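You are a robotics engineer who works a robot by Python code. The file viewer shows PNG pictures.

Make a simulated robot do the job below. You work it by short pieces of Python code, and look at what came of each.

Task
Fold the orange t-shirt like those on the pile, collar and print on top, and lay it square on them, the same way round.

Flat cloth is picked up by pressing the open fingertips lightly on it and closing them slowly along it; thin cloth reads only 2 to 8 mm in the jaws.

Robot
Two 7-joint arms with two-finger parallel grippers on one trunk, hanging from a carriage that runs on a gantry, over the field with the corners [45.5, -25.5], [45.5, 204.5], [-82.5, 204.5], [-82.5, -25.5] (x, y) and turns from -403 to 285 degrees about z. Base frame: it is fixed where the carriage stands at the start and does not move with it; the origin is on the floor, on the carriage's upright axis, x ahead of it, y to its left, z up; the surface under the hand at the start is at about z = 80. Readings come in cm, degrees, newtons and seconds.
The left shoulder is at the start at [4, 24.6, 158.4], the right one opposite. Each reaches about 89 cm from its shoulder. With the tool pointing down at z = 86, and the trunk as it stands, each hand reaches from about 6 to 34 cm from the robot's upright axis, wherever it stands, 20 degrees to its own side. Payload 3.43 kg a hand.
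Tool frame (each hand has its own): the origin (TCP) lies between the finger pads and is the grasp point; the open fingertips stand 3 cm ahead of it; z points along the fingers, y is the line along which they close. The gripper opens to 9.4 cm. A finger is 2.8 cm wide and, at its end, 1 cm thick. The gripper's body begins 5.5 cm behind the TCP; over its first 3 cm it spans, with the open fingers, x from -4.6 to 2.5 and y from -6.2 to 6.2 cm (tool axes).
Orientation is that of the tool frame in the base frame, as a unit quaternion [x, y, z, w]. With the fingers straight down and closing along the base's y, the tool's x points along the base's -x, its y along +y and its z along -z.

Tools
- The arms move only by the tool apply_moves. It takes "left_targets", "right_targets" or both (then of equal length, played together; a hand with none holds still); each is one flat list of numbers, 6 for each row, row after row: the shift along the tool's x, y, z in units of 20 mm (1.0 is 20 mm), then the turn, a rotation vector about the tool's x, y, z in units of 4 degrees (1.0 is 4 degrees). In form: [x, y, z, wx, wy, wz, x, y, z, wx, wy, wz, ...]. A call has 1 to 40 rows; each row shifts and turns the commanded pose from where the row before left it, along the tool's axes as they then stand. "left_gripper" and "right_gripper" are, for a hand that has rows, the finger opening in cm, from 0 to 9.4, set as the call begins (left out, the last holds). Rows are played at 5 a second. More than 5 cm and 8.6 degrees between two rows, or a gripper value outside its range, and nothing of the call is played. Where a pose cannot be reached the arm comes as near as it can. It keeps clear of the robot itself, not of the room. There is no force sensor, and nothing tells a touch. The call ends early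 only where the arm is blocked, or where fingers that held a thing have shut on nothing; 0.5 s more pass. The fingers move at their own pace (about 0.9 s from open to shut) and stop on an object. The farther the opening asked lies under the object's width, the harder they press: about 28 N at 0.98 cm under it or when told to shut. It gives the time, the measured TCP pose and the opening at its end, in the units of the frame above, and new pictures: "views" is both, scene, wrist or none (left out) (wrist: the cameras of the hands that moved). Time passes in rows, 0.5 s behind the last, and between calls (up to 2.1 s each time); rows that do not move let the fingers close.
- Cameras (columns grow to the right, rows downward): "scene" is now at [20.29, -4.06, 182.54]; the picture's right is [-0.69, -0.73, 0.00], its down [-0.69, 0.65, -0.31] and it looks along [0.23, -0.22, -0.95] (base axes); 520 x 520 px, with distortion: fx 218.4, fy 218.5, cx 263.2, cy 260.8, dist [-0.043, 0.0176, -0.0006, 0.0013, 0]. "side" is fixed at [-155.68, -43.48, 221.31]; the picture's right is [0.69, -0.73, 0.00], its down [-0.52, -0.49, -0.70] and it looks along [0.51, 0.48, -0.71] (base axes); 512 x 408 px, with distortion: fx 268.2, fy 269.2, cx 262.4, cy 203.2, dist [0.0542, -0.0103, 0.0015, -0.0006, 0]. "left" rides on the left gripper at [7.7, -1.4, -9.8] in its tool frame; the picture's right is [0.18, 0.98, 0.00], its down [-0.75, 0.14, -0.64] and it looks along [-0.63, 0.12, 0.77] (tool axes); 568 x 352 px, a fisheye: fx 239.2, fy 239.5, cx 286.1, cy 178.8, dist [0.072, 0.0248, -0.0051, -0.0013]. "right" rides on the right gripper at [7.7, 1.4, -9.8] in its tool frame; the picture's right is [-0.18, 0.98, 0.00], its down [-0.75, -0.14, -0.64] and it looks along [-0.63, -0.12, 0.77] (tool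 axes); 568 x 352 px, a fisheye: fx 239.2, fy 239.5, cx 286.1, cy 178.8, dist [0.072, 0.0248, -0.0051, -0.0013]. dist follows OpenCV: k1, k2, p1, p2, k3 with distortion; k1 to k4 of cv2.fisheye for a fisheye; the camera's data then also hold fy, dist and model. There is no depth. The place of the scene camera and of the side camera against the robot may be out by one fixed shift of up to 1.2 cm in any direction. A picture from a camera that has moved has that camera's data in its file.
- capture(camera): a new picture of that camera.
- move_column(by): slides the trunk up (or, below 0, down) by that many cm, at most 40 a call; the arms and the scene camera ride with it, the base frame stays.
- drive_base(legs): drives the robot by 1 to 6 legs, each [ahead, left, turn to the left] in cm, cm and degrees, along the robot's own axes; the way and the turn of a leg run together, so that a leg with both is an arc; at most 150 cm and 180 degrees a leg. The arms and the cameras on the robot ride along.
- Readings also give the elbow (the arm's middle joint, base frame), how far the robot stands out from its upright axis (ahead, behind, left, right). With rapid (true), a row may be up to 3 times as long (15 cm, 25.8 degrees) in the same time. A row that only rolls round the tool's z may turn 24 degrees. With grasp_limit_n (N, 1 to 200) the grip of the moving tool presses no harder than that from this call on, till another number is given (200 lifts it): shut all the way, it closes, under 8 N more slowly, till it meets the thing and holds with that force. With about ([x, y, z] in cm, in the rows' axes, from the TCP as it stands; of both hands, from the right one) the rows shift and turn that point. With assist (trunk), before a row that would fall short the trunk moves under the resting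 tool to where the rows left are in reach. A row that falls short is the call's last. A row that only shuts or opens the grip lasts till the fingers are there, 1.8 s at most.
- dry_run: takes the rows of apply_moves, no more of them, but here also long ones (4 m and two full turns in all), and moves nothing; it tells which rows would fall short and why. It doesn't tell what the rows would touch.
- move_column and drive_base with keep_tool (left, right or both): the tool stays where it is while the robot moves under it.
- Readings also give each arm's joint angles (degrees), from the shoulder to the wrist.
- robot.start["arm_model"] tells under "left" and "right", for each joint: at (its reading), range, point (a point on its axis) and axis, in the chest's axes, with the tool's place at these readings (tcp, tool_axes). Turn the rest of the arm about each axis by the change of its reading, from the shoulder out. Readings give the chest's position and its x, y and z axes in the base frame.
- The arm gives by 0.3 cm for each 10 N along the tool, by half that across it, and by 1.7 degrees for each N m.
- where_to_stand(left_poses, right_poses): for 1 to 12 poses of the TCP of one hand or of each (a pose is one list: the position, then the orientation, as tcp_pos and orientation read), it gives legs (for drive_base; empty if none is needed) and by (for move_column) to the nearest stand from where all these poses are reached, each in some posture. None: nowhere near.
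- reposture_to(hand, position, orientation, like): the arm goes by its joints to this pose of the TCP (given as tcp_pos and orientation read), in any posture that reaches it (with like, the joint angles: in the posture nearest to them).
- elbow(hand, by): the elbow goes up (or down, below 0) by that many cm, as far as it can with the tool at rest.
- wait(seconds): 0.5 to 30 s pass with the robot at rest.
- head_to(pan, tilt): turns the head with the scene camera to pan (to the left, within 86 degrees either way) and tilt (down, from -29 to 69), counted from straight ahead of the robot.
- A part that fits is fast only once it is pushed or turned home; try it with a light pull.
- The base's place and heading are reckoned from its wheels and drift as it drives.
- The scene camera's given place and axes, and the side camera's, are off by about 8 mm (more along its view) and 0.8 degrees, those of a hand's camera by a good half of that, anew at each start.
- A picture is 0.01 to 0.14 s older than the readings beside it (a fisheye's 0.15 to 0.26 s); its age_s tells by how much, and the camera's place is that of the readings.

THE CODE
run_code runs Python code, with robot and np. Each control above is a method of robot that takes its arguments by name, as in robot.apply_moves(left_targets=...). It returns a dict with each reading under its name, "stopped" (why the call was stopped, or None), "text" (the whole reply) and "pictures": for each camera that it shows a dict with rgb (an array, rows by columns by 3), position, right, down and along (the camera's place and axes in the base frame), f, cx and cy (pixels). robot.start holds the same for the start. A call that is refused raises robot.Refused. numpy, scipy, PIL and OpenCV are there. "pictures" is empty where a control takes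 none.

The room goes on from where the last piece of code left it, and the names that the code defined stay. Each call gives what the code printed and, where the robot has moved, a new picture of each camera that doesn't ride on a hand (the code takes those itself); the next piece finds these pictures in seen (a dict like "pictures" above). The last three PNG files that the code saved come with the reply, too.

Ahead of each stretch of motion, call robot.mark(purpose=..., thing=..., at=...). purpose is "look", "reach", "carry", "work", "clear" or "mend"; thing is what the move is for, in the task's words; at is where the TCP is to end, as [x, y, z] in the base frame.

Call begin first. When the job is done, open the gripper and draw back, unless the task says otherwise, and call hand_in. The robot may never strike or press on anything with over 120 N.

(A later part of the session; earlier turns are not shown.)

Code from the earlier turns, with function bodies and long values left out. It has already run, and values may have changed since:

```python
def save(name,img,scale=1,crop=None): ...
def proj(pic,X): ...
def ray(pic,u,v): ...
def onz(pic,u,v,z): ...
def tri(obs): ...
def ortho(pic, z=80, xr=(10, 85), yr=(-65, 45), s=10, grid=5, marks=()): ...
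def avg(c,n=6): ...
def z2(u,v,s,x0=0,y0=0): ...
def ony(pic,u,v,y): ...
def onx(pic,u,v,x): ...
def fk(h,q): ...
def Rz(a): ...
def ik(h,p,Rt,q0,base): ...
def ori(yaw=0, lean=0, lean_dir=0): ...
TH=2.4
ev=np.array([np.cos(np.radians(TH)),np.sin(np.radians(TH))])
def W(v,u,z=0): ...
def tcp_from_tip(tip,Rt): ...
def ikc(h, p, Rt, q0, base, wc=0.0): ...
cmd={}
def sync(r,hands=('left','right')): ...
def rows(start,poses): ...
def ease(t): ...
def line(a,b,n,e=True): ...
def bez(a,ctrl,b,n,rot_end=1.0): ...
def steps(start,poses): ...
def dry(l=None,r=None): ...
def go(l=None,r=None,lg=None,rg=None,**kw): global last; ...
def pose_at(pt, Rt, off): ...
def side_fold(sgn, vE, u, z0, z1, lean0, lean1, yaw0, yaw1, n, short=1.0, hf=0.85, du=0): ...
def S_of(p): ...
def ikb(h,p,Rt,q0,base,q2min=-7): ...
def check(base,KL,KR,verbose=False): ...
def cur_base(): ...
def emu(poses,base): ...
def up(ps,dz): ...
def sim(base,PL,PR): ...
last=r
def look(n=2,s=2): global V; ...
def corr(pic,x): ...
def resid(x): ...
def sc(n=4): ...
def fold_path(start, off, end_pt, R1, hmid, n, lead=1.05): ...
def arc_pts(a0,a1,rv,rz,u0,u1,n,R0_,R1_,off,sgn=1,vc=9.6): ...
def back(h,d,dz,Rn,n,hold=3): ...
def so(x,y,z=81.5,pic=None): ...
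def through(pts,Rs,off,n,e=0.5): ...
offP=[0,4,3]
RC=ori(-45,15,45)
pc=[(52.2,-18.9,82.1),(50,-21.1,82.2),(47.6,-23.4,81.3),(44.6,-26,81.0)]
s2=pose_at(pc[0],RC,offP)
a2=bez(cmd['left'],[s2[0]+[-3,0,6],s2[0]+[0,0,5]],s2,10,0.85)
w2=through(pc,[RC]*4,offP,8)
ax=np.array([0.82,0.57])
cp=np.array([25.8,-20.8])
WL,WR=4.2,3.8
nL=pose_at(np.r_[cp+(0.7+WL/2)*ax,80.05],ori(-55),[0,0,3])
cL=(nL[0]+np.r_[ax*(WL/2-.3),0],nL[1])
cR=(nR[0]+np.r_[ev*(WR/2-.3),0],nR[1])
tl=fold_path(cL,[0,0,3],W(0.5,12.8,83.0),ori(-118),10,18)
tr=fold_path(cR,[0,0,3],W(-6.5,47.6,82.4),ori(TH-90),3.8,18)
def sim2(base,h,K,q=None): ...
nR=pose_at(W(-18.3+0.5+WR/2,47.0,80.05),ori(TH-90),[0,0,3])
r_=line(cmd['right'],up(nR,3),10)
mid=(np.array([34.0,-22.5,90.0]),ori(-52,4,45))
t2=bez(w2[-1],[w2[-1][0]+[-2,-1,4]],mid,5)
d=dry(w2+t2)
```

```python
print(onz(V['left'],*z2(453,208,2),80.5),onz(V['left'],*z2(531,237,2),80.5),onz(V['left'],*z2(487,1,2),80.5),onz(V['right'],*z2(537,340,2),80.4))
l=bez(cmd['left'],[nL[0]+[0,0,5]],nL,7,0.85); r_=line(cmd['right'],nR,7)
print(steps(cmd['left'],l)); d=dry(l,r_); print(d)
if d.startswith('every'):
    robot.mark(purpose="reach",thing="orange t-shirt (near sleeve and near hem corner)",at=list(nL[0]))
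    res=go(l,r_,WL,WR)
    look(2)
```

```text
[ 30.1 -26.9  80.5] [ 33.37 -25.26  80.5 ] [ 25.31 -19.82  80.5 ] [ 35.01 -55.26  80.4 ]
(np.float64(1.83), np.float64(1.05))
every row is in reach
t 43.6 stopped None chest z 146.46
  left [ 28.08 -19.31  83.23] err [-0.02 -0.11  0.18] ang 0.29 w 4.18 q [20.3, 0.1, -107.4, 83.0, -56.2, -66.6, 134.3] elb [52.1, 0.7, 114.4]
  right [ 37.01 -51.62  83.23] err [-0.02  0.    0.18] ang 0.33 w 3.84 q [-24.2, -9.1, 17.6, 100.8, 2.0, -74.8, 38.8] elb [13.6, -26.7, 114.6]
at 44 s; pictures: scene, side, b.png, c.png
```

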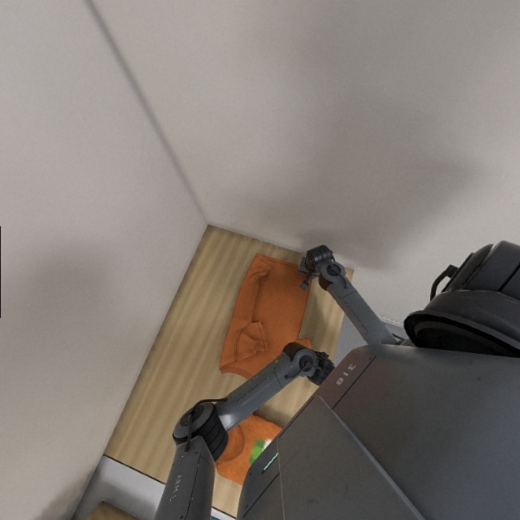

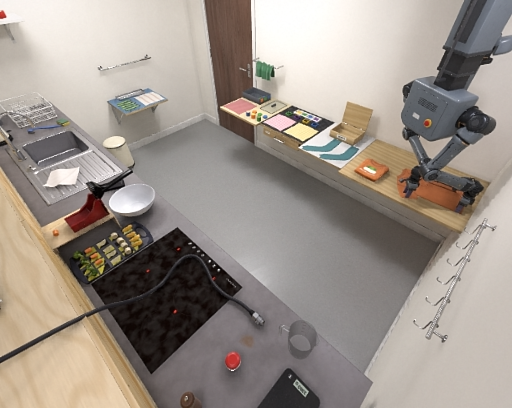

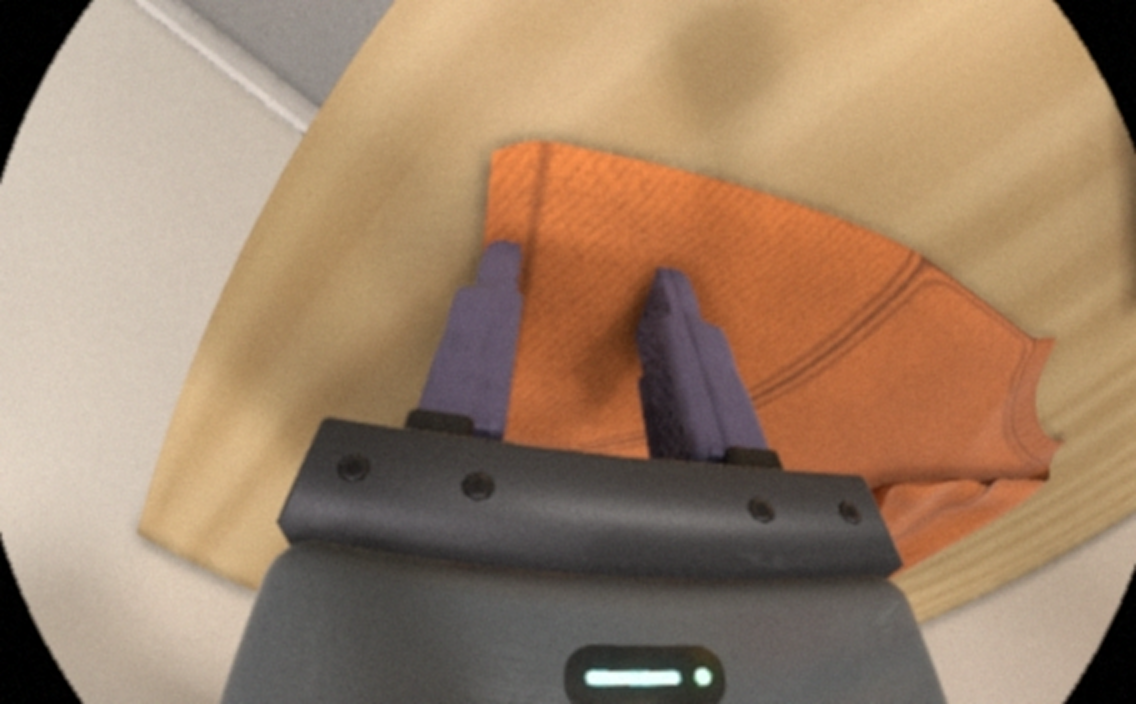

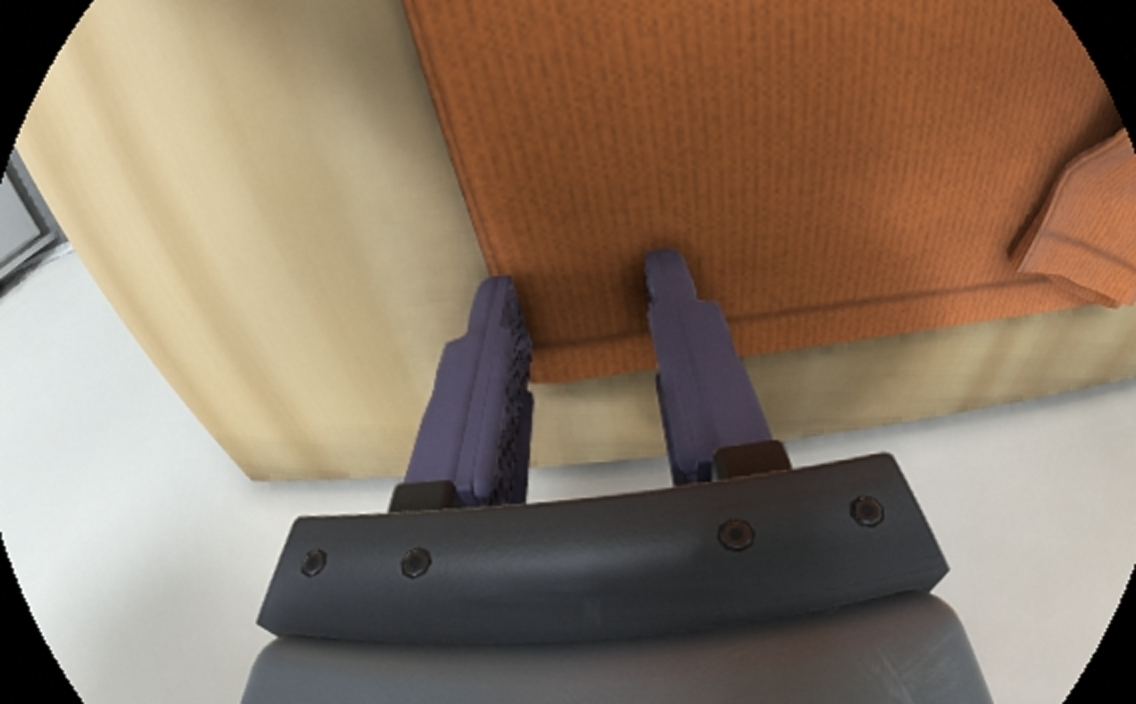

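```python
cL=(nL[0]+np.r_[ax*(WL/2-.3),0],nL[1]); cR=(nR[0]+np.r_[ev*(WR/2-.3),0],nR[1])
l=line(cmd['left'],cL,4,False); r_=line(cmd['right'],cR,4,False)
res=go(l+[cL],r_+[cR],0,0,grasp_limit_n=25)
look(2); S3=sc()
save('a.png',ortho(S3,z=81,xr=(15,70),yr=(-62,2),s=16,grid=2,marks=[W(9.4,u) for u in range(0,51,5)]))
```

```text
t 45.3 stopped None chest z 146.41
  left [ 29.5  -18.37  83.24] err [-0.07 -0.19  0.19] ang 0.47 w 0.38 q [22.2, 2.3, -108.3, 85.8, -56.4, -65.7, 135.5] elb [53.6, 1.4, 114.6]
  right [ 38.63 -51.62  83.24] err [-0.   -0.06  0.19] ang 0.21 w 0.38 q [-22.6, -7.6, 14.8, 99.5, 4.2, -75.8, 40.1] elb [14.0, -27.8, 114.1]
at 45 s; pictures: scene, side, b.png, c.png, a.png
```

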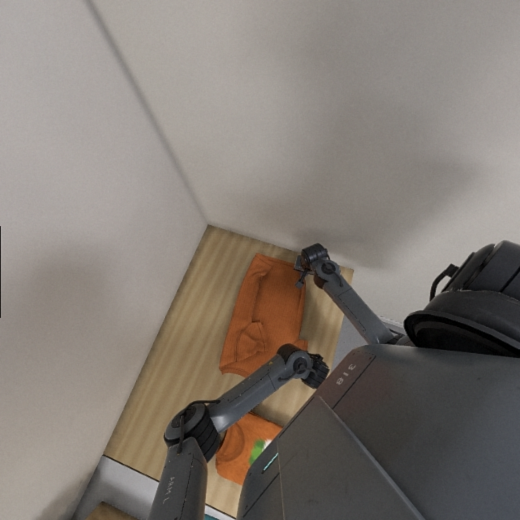

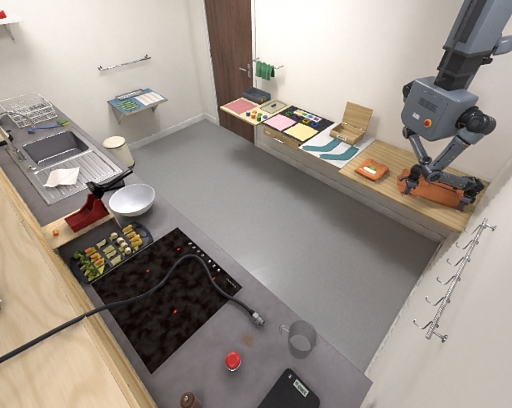

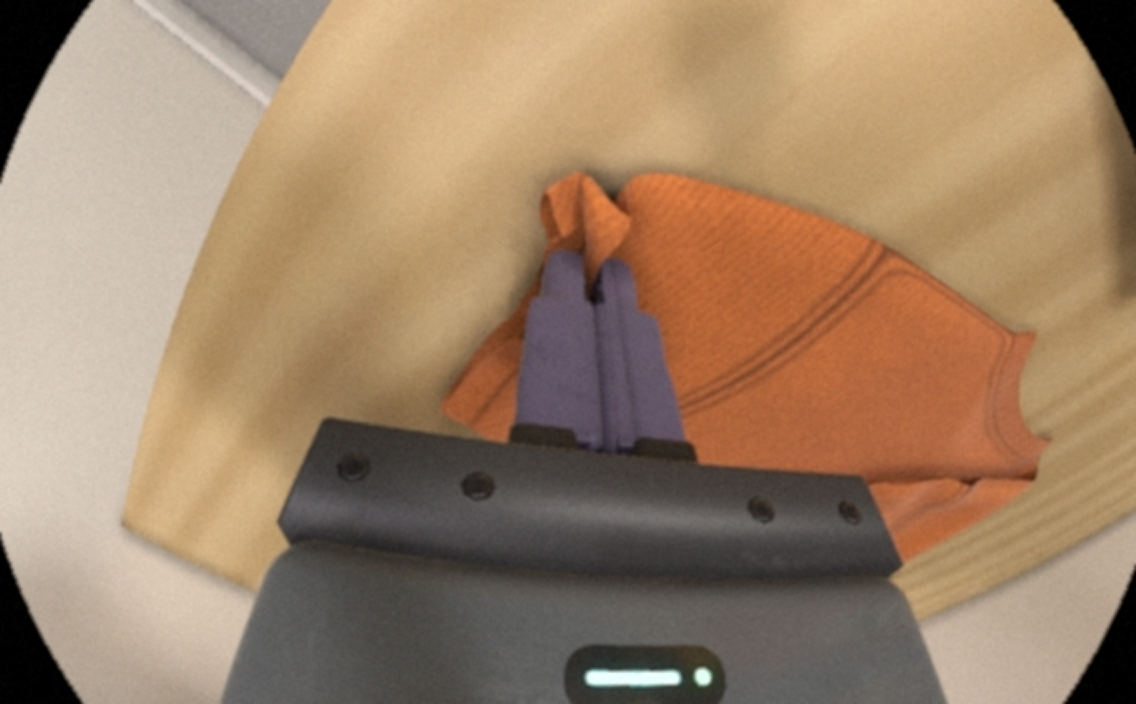

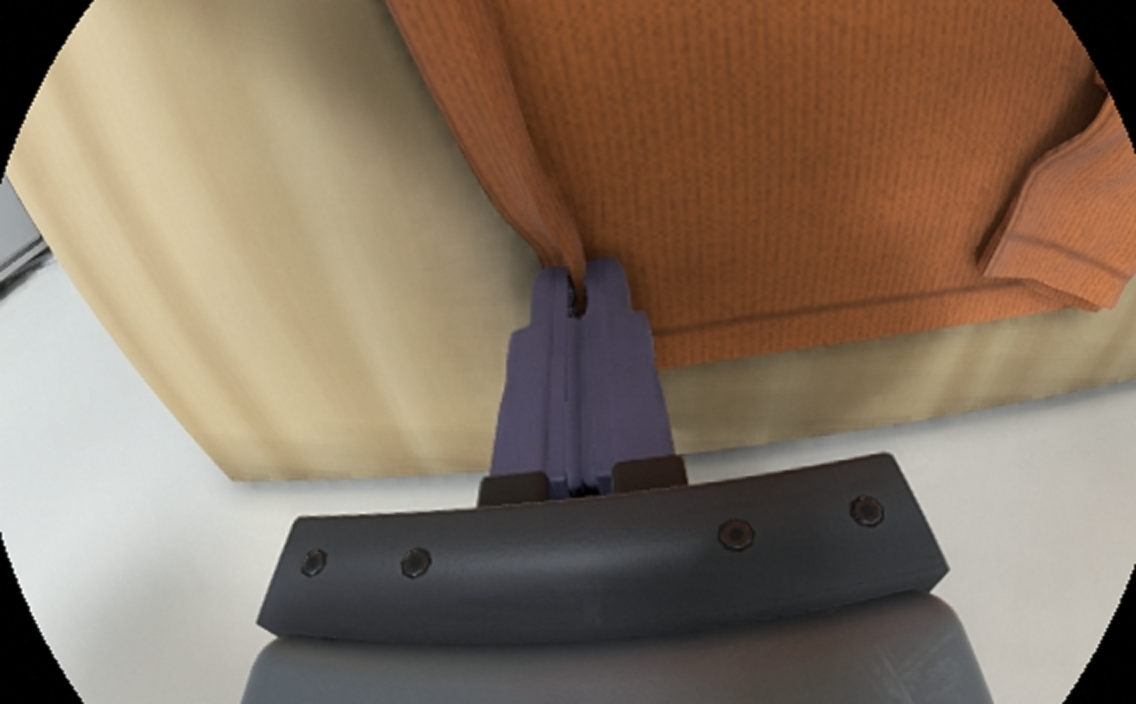

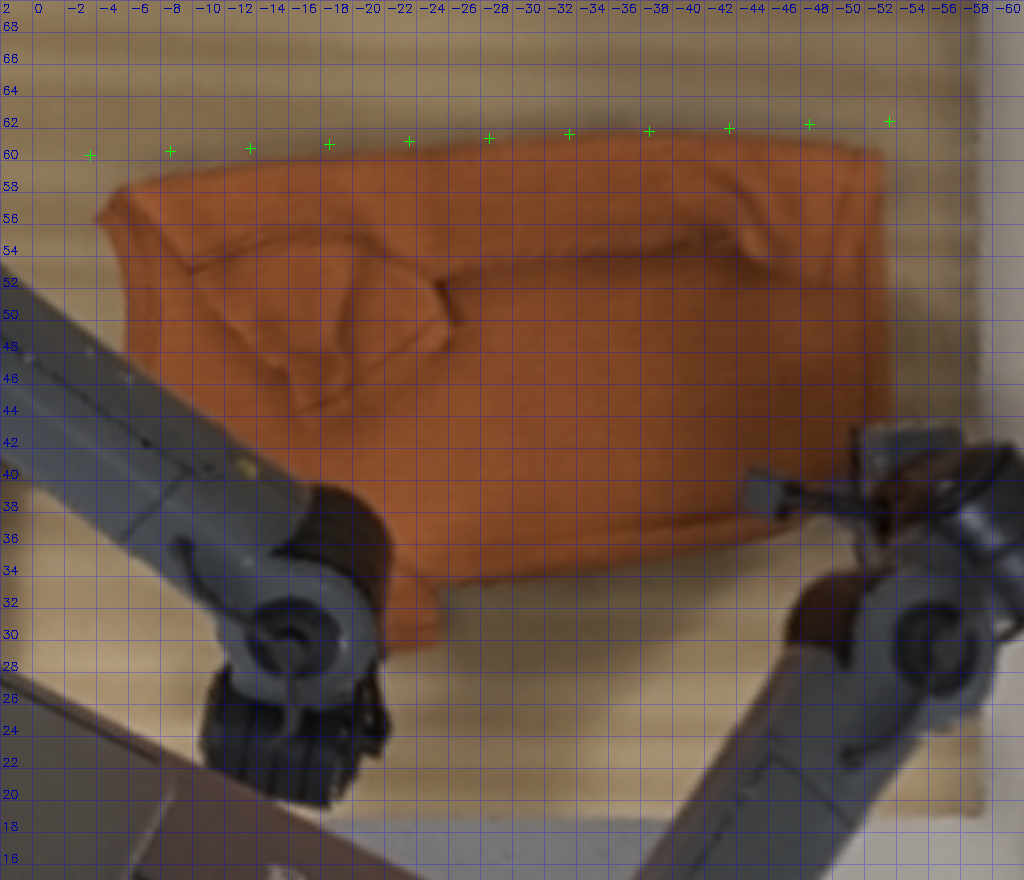

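```python
tl=fold_path(cmd['left'],[0,0,3],W(0.0,12.8,83.0),ori(-116),10.2,16); tr=fold_path(cmd['right'],[0,0,3],W(-6.8,47.1,82.4),ori(TH-90),3.8,16)
print(steps(cmd['left'],tl)); d=dry(tl,tr); print(d)
def top(z=81.3,s=16,marks=None,name='a.png',xr=(25,70),yr=(-62,2)):
    global S3
    S3=sc(); save(name,ortho(S3,z=z,xr=xr,yr=yr,s=s,grid=2,marks=marks if marks is not None else [W(v,u) for u in range(0,51,5) for v in (-9.5,9.5)]))
if d.startswith('every'):
    robot.mark(purpose="work",thing="orange t-shirt: fold the near side in",at=list(tl[-1][0]))
    res=go(tl,tr)
    look(2); top()
```

```text
(np.float64(2.62), np.float64(7.17))
every row is in reach
t 49.1 stopped None chest z 146.37
  left [ 51.49 -16.86  85.95] err [ 0.   -0.07 -0.05] ang 0.12 w 0.38 q [57.2, 13.3, -122.9, 97.9, -53.0, -36.6, 82.7] elb [70.5, 0.5, 126.8]
  right [ 46.09 -51.28  85.3 ] err [-0.04  0.06 -0.1 ] ang 0.16 w 0.38 q [-15.1, -2.8, 4.4, 96.6, 9.7, -81.2, 46.0] elb [16.9, -31.8, 112.9]
at 49 s; pictures: scene, side, b.png, c.png, a.png
```

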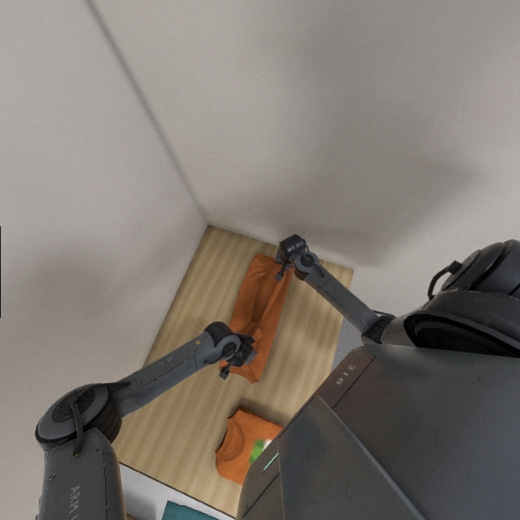

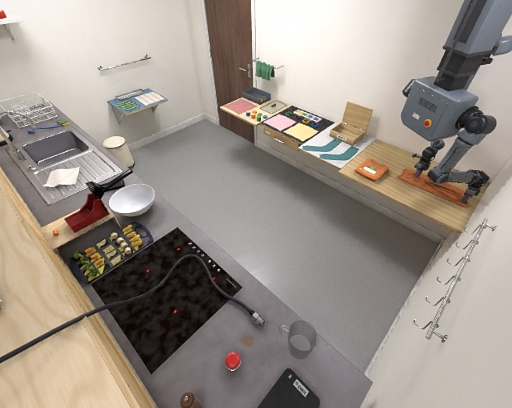

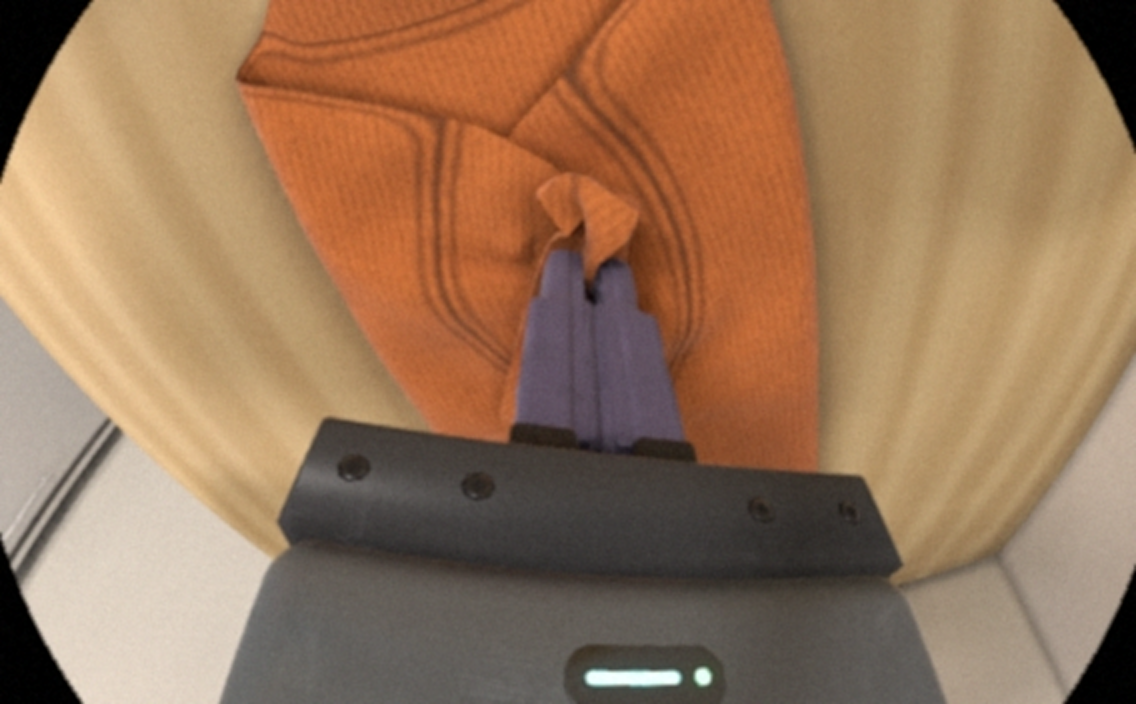

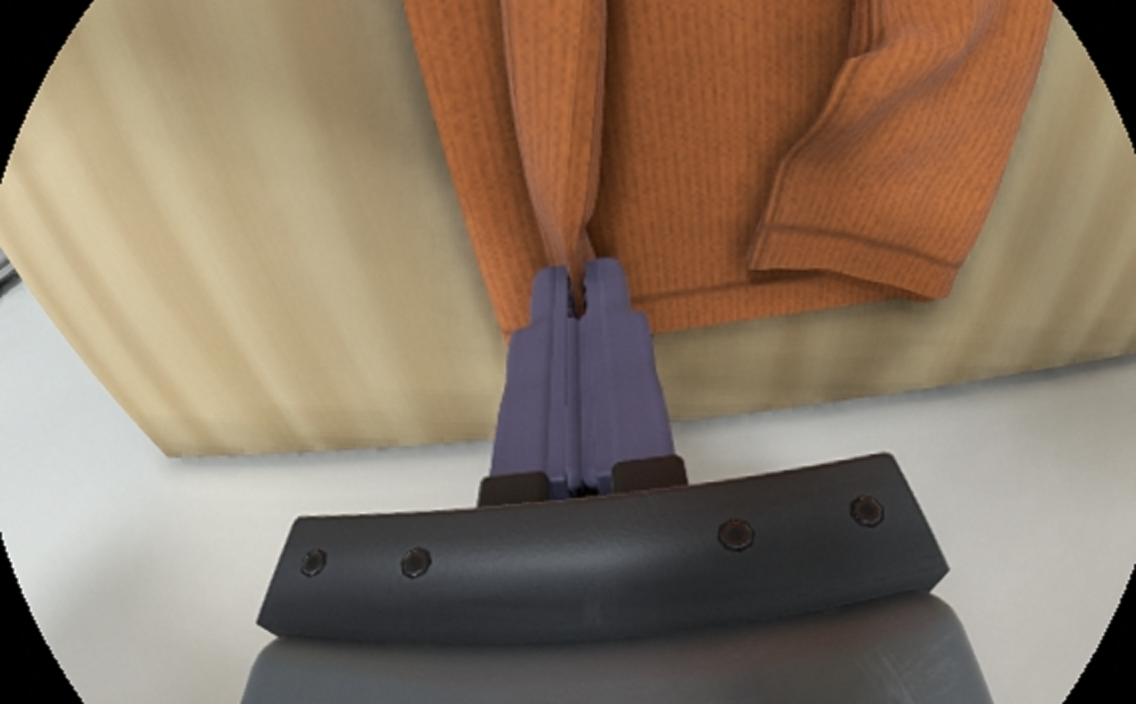

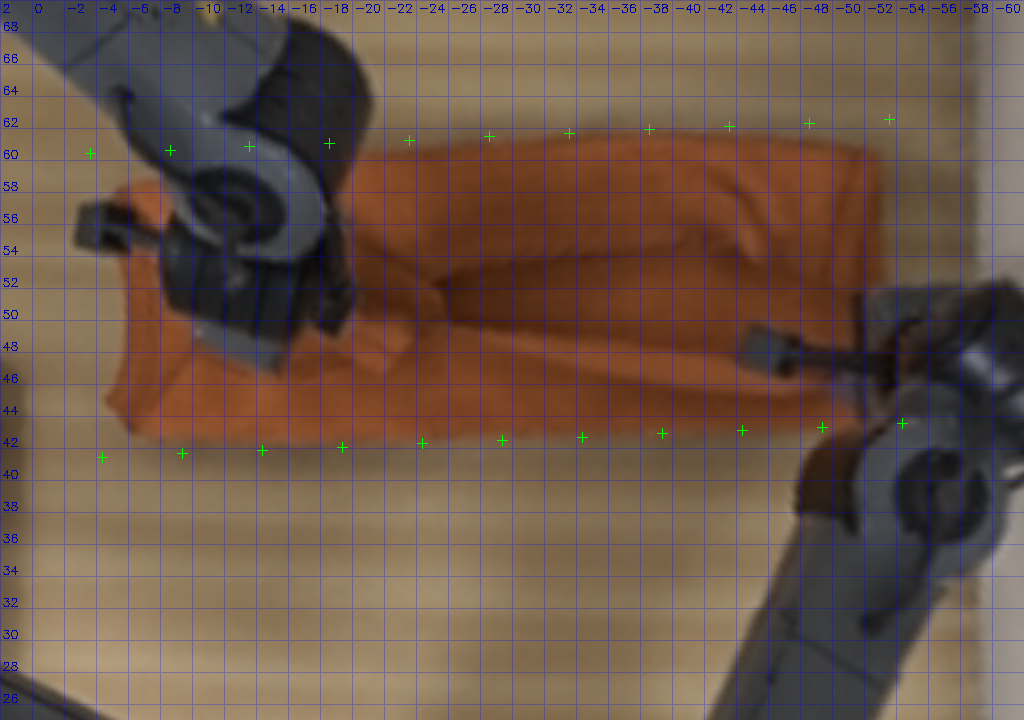

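```python
WO=5.0; offN=[0,-WO/2,3]
dl=cmd['left'][1][:,1].copy(); dl[2]=0
RLs=ori(-116,-12,-26); RRs=ori(TH-90,-12,TH)
pL=cmd['left'][0]+[0,0,-3]; pR=cmd['right'][0]+[0,0,-3]
oL=pose_at(pL-2.2*dl+[0,0,0.0],RLs,offN); oR=pose_at(pR-1.6*np.r_[ev,0]+[0,0,0.0],RRs,offN)
l=[cmd['left']]+line(cmd['left'],oL,3); r_=[cmd['right']]+line(cmd['right'],oR,3)
d=dry(l,r_); print(d)
if d.startswith('every'):
    robot.mark(purpose="work",thing="orange t-shirt: let go and smooth the near side",at=list(oL[0]))
    res=go(l,r_,WO,WO)
    look(2); top()
```

```text
every row is in reach
t 52.0 stopped None chest z 146.49
  left [ 51.18 -16.6   86.43] err [ 0.03  0.02 -0.02] ang 0.2 w 5.0 q [56.0, 11.5, -126.8, 101.6, -51.4, -52.9, 87.6] elb [69.7, -0.1, 126.1]
  right [ 46.29 -51.24  85.77] err [-0.06  0.09 -0.08] ang 0.2 w 5.04 q [-18.5, -5.1, 16.6, 99.4, -27.9, -69.9, 70.6] elb [15.4, -30.2, 113.5]
at 52 s; pictures: scene, side, b.png, c.png, a.png
```

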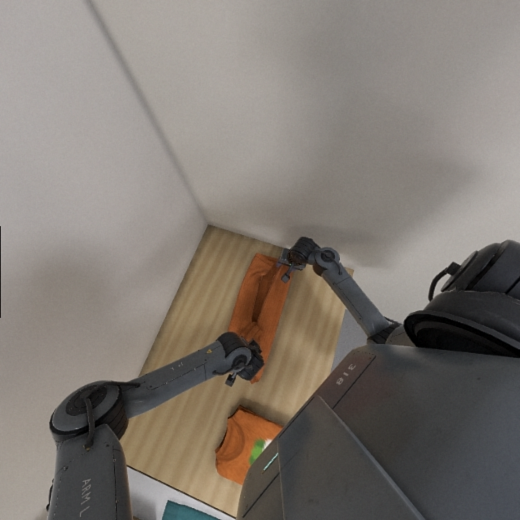

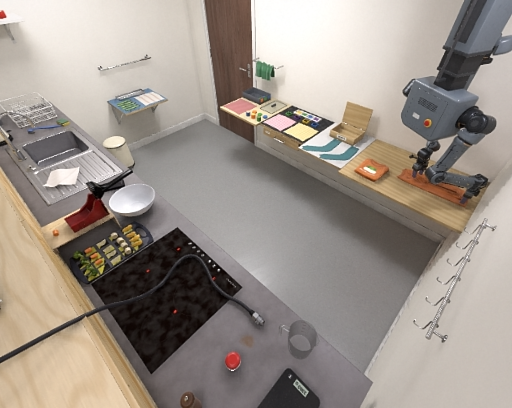

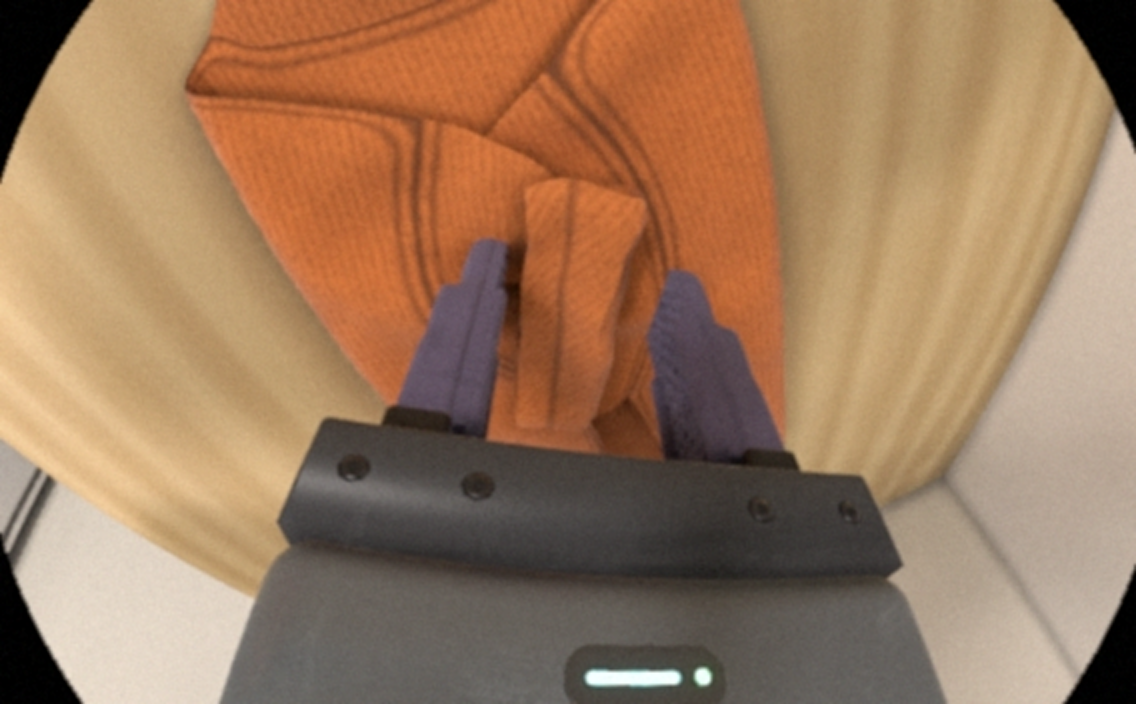

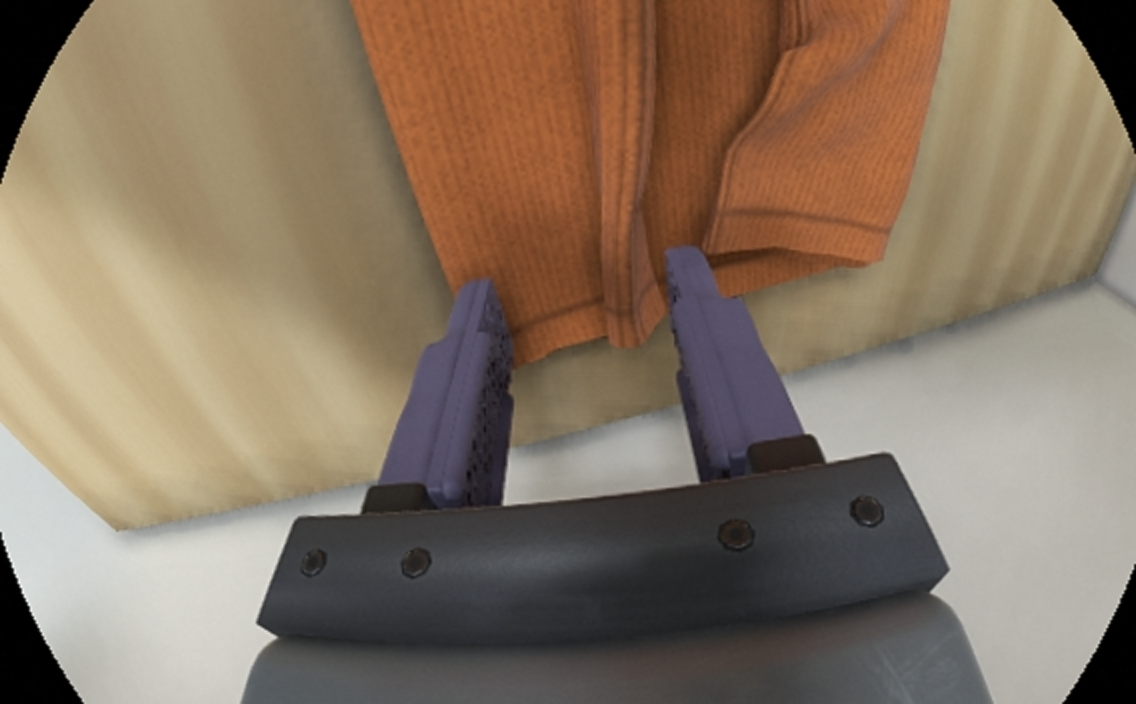

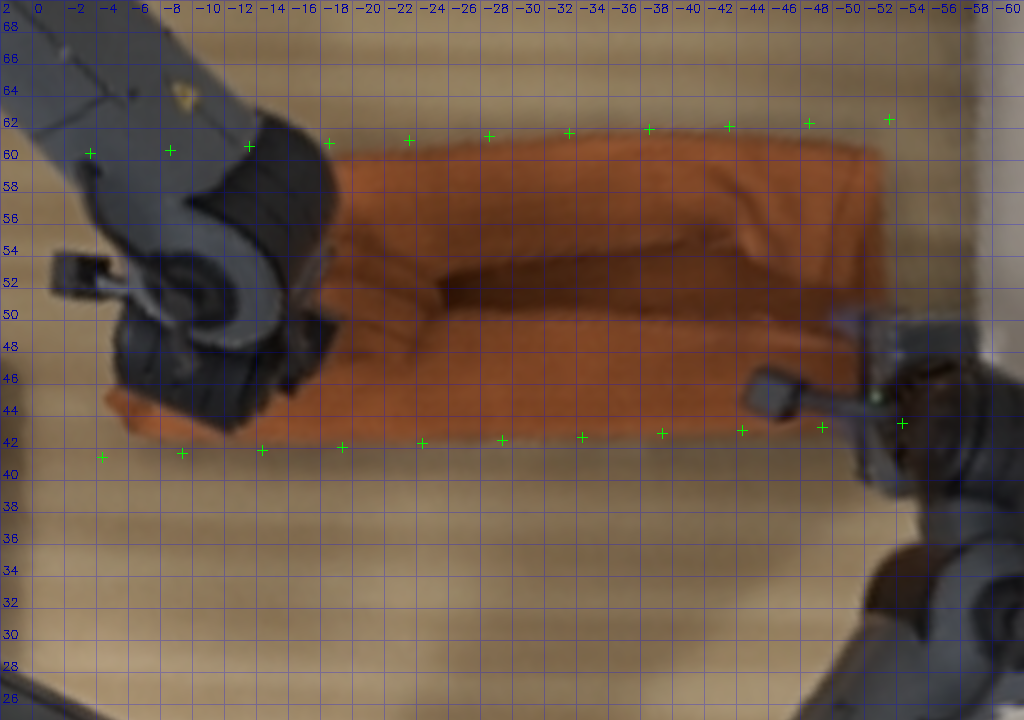

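```python
P_=cmd['left'][0]+cmd['left'][1]@offN; dn=np.array([dl[1],-dl[0],0])
def pz(p,z): p=np.array(p,float); p[2]=z; return p
pl=[pz(P_+a*dl+b*dn,z) for a,b,z in [(0,0,83.0),(1.5,.6,83.2),(3.5,1.2,83.7),(6,1.4,82.9),(8.3,1.4,82.3),(9.8,1.4,82.3),(11,1.4,84.5),(11.3,1.4,88)]]
P_=cmd['right'][0]+cmd['right'][1]@offN; e3=np.r_[ev,0]
pr=[pz(P_+a*e3+[0,b,0],z) for a,b,z in [(0,0,82.4),(2.5,.4,82.5),(4.5,.7,82.3),(6.5,.8,81.4),(8.3,.8,81.2),(9.5,.8,83.5),(9.8,.8,88)]]
l=through(pl,[RLs]*len(pl),offN,14,0.3); r_=through(pr,[RRs]*len(pr),offN,14,0.3)
d=dry(l,r_); print(d); sim(cur_base(),l[::3],r_[::3])
if d.startswith('every'):
    robot.mark(purpose="work",thing="orange t-shirt: smooth the near side",at=list(l[-1][0]))
    res=go(l,r_)
    look(2); top()
```

```text
every row is in reach
   left err 0.0 min [  57.   10. -126.   91.  -55.  -52.   78.] max [  66.   12. -120.  101.  -48.  -39.   87.] elbow [ 70.  -1. 126.] [ 73.  -0. 131.]
   right err 0.0 min [-18.  -5.   5.  90. -27. -79.  71.] max [ -8.  -1.  15.  99. -18. -69.  74.] elbow [ 16. -34. 113.] [ 21. -31. 113.]
t 55.3 stopped None chest z 146.33
  left [ 60.72 -22.83  91.44] err [ 0.03  0.   -0.01] ang 0.13 w 5.0 q [66.3, 13.2, -119.0, 98.5, -57.1, -39.6, 83.7] elb [72.9, -0.9, 131.4]
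  right [ 56.1  -50.1   91.41] err [-0.04  0.02 -0.04] ang 0.2 w 5.04 q [-8.2, -5.3, 6.7, 99.5, -19.0, -80.8, 72.1] elb [21.1, -32.4, 112.5]
at 55 s; pictures: scene, side, b.png, c.png, a.png
```

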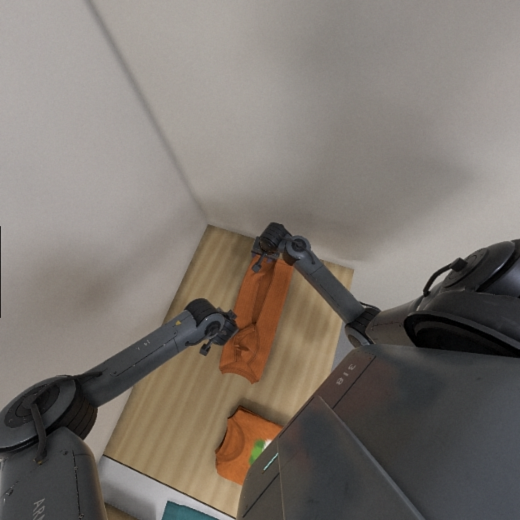

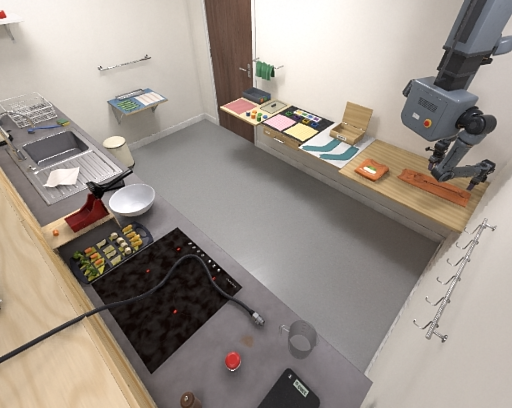

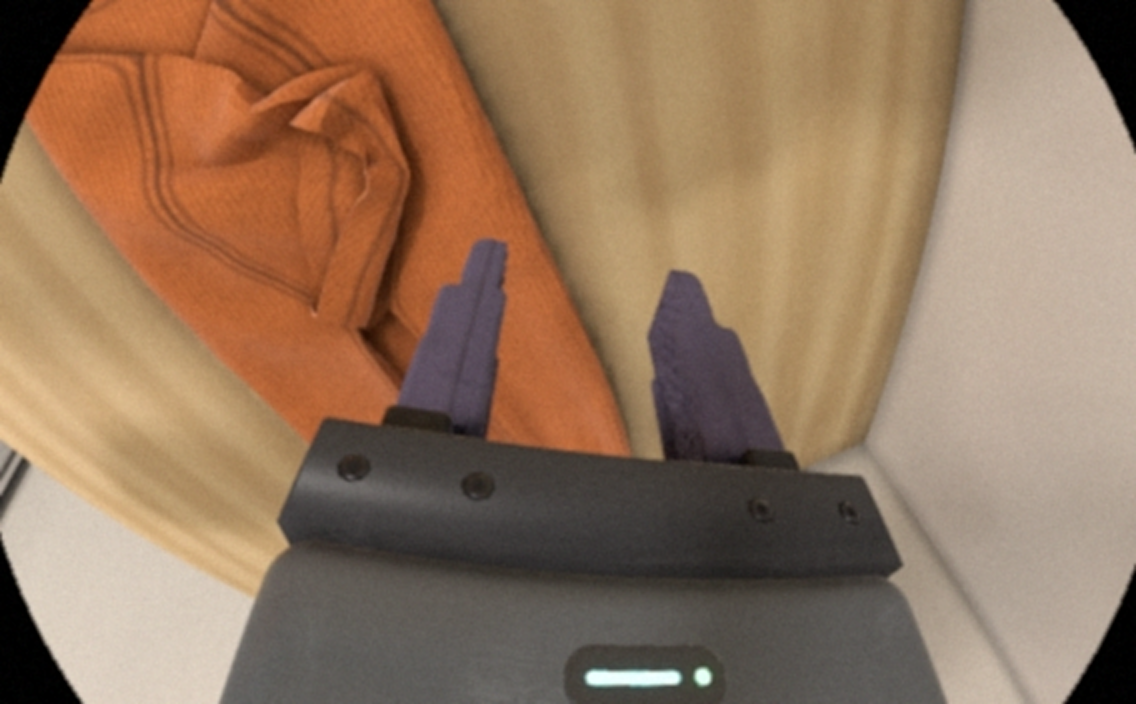

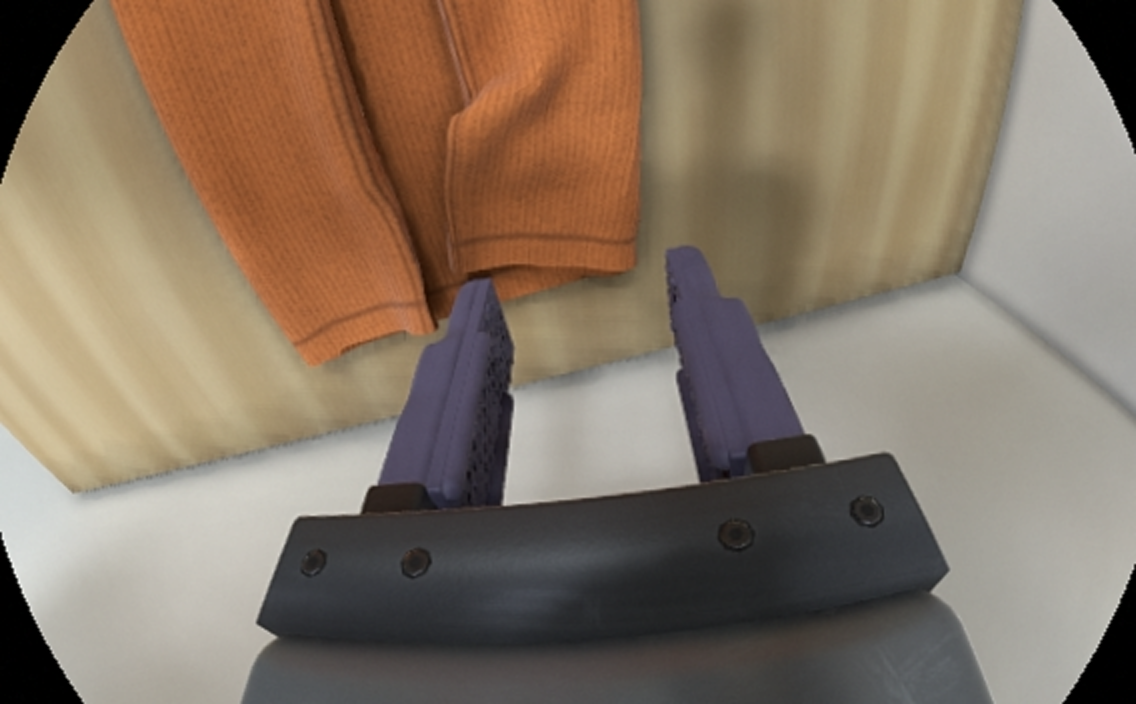

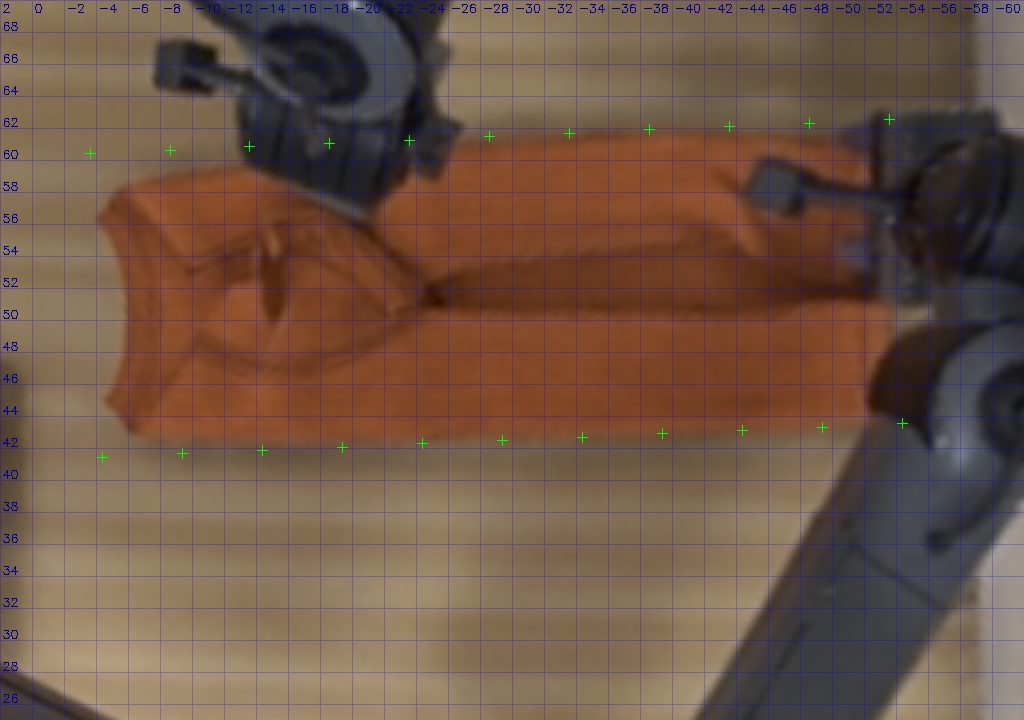

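```python
look(6); S3=sc(8)
save('a.png',V['left']['rgb'],8,(80,10,230,180))
save('b.png',ortho(S3,z=82.5,xr=(40,64),yr=(-30,-2),s=36,grid=2))
save('c.png',ortho(V['right'],z=81,xr=(38,66),yr=(-60,-38),s=30,grid=2))
```

```text
at 55 s; pictures: a.png, b.png, c.png
```

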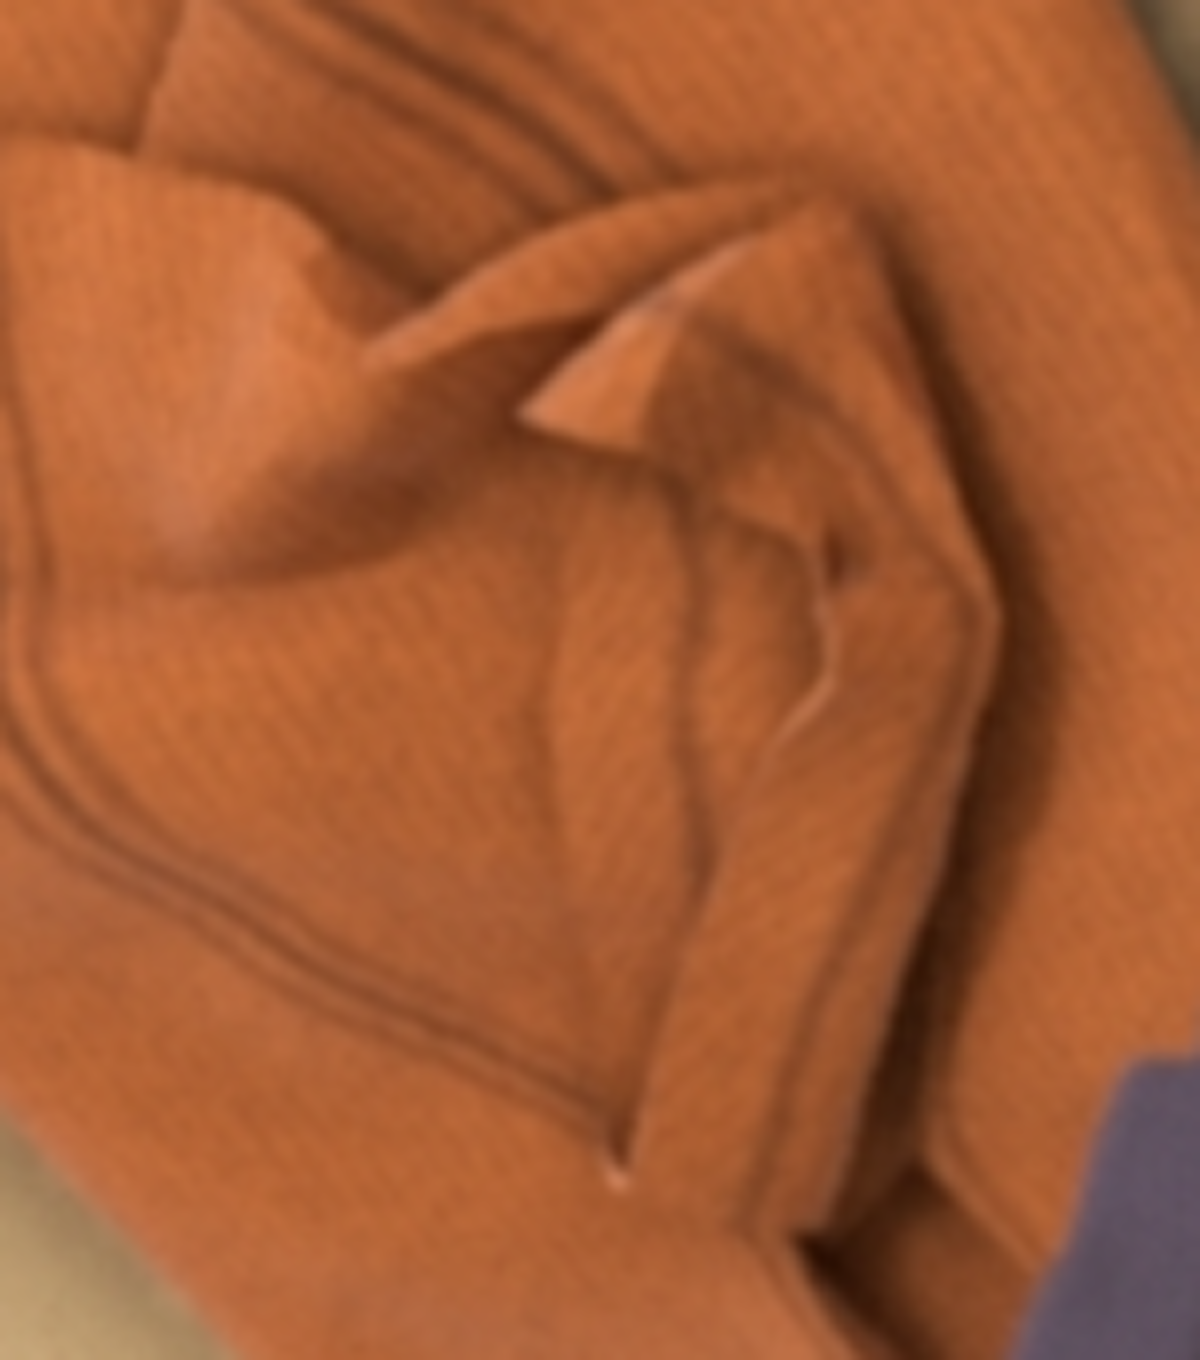

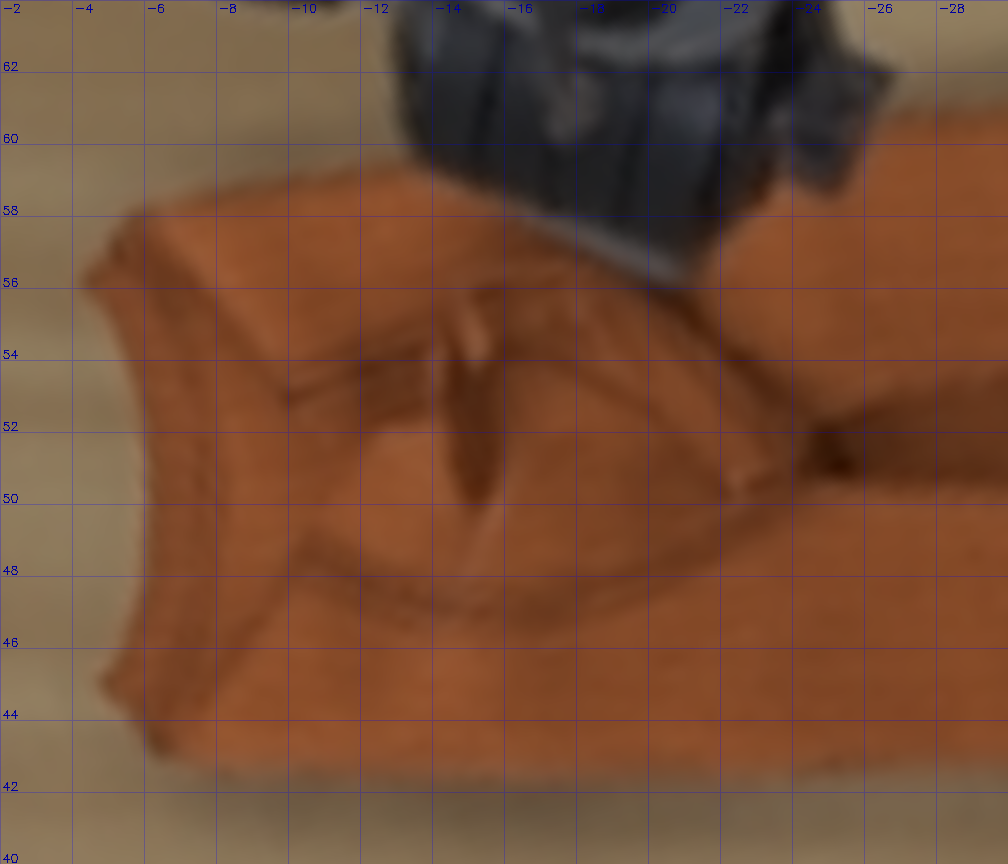

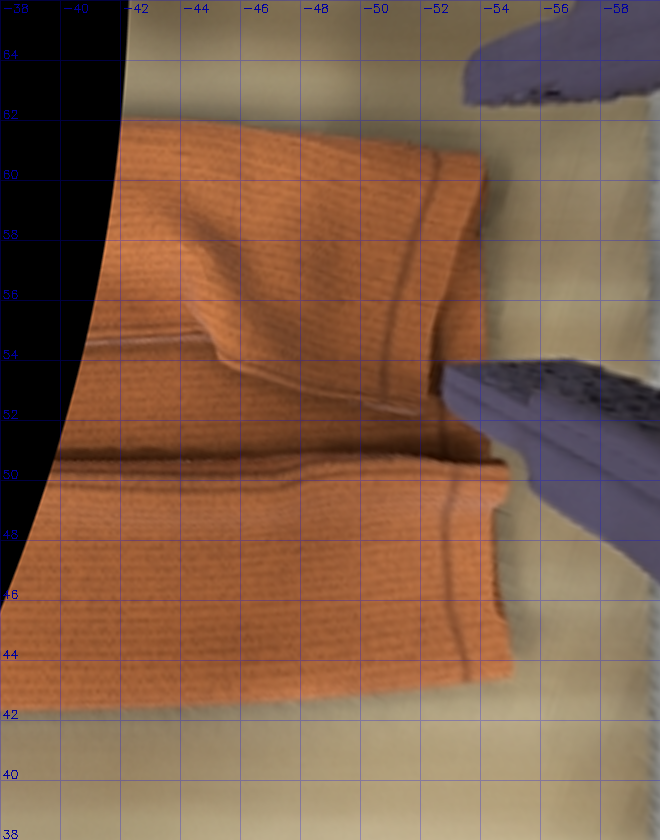

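```python
Lc=V['left']
for nm,px,xy in [('tip',(522,412),(53.8,-15.2)),('inner',(620,1185),(50.4,-22.4)),('nose',(830,200),(56,-15.2)),('nose2',(1000,620),(56.2,-18.6)),('armpit',(800,1240),(50.7,-24.6)),('far armpit',(925,1160),(52.6,-24.8)),('ridge',(365,355),(52.3,-13.9))]:
    print(nm,tri([(Lc,*z2(*px,8,80,10)),so(*xy,82.5)]))
save('a.png',avg('side',8)['rgb'],10,(350,150,490,220))
```

```text
tip (array([ 53.87, -15.63,  83.2 ]), [0.39, 0.39])
inner (array([ 50.59, -22.74,  83.91]), [0.42, 0.42])
nose (array([ 56.44, -15.35,  80.09]), [0.39, 0.39])
nose2 (array([ 56.58, -19.07,  83.07]), [0.62, 0.62])
armpit (array([ 51.09, -24.99,  82.49]), [0.55, 0.55])
far armpit (array([ 52.9 , -25.04,  82.03]), [0.35, 0.35])
ridge (array([ 52.45, -14.43,  82.32]), [0.55, 0.55])
at 55 s; pictures: a.png
```

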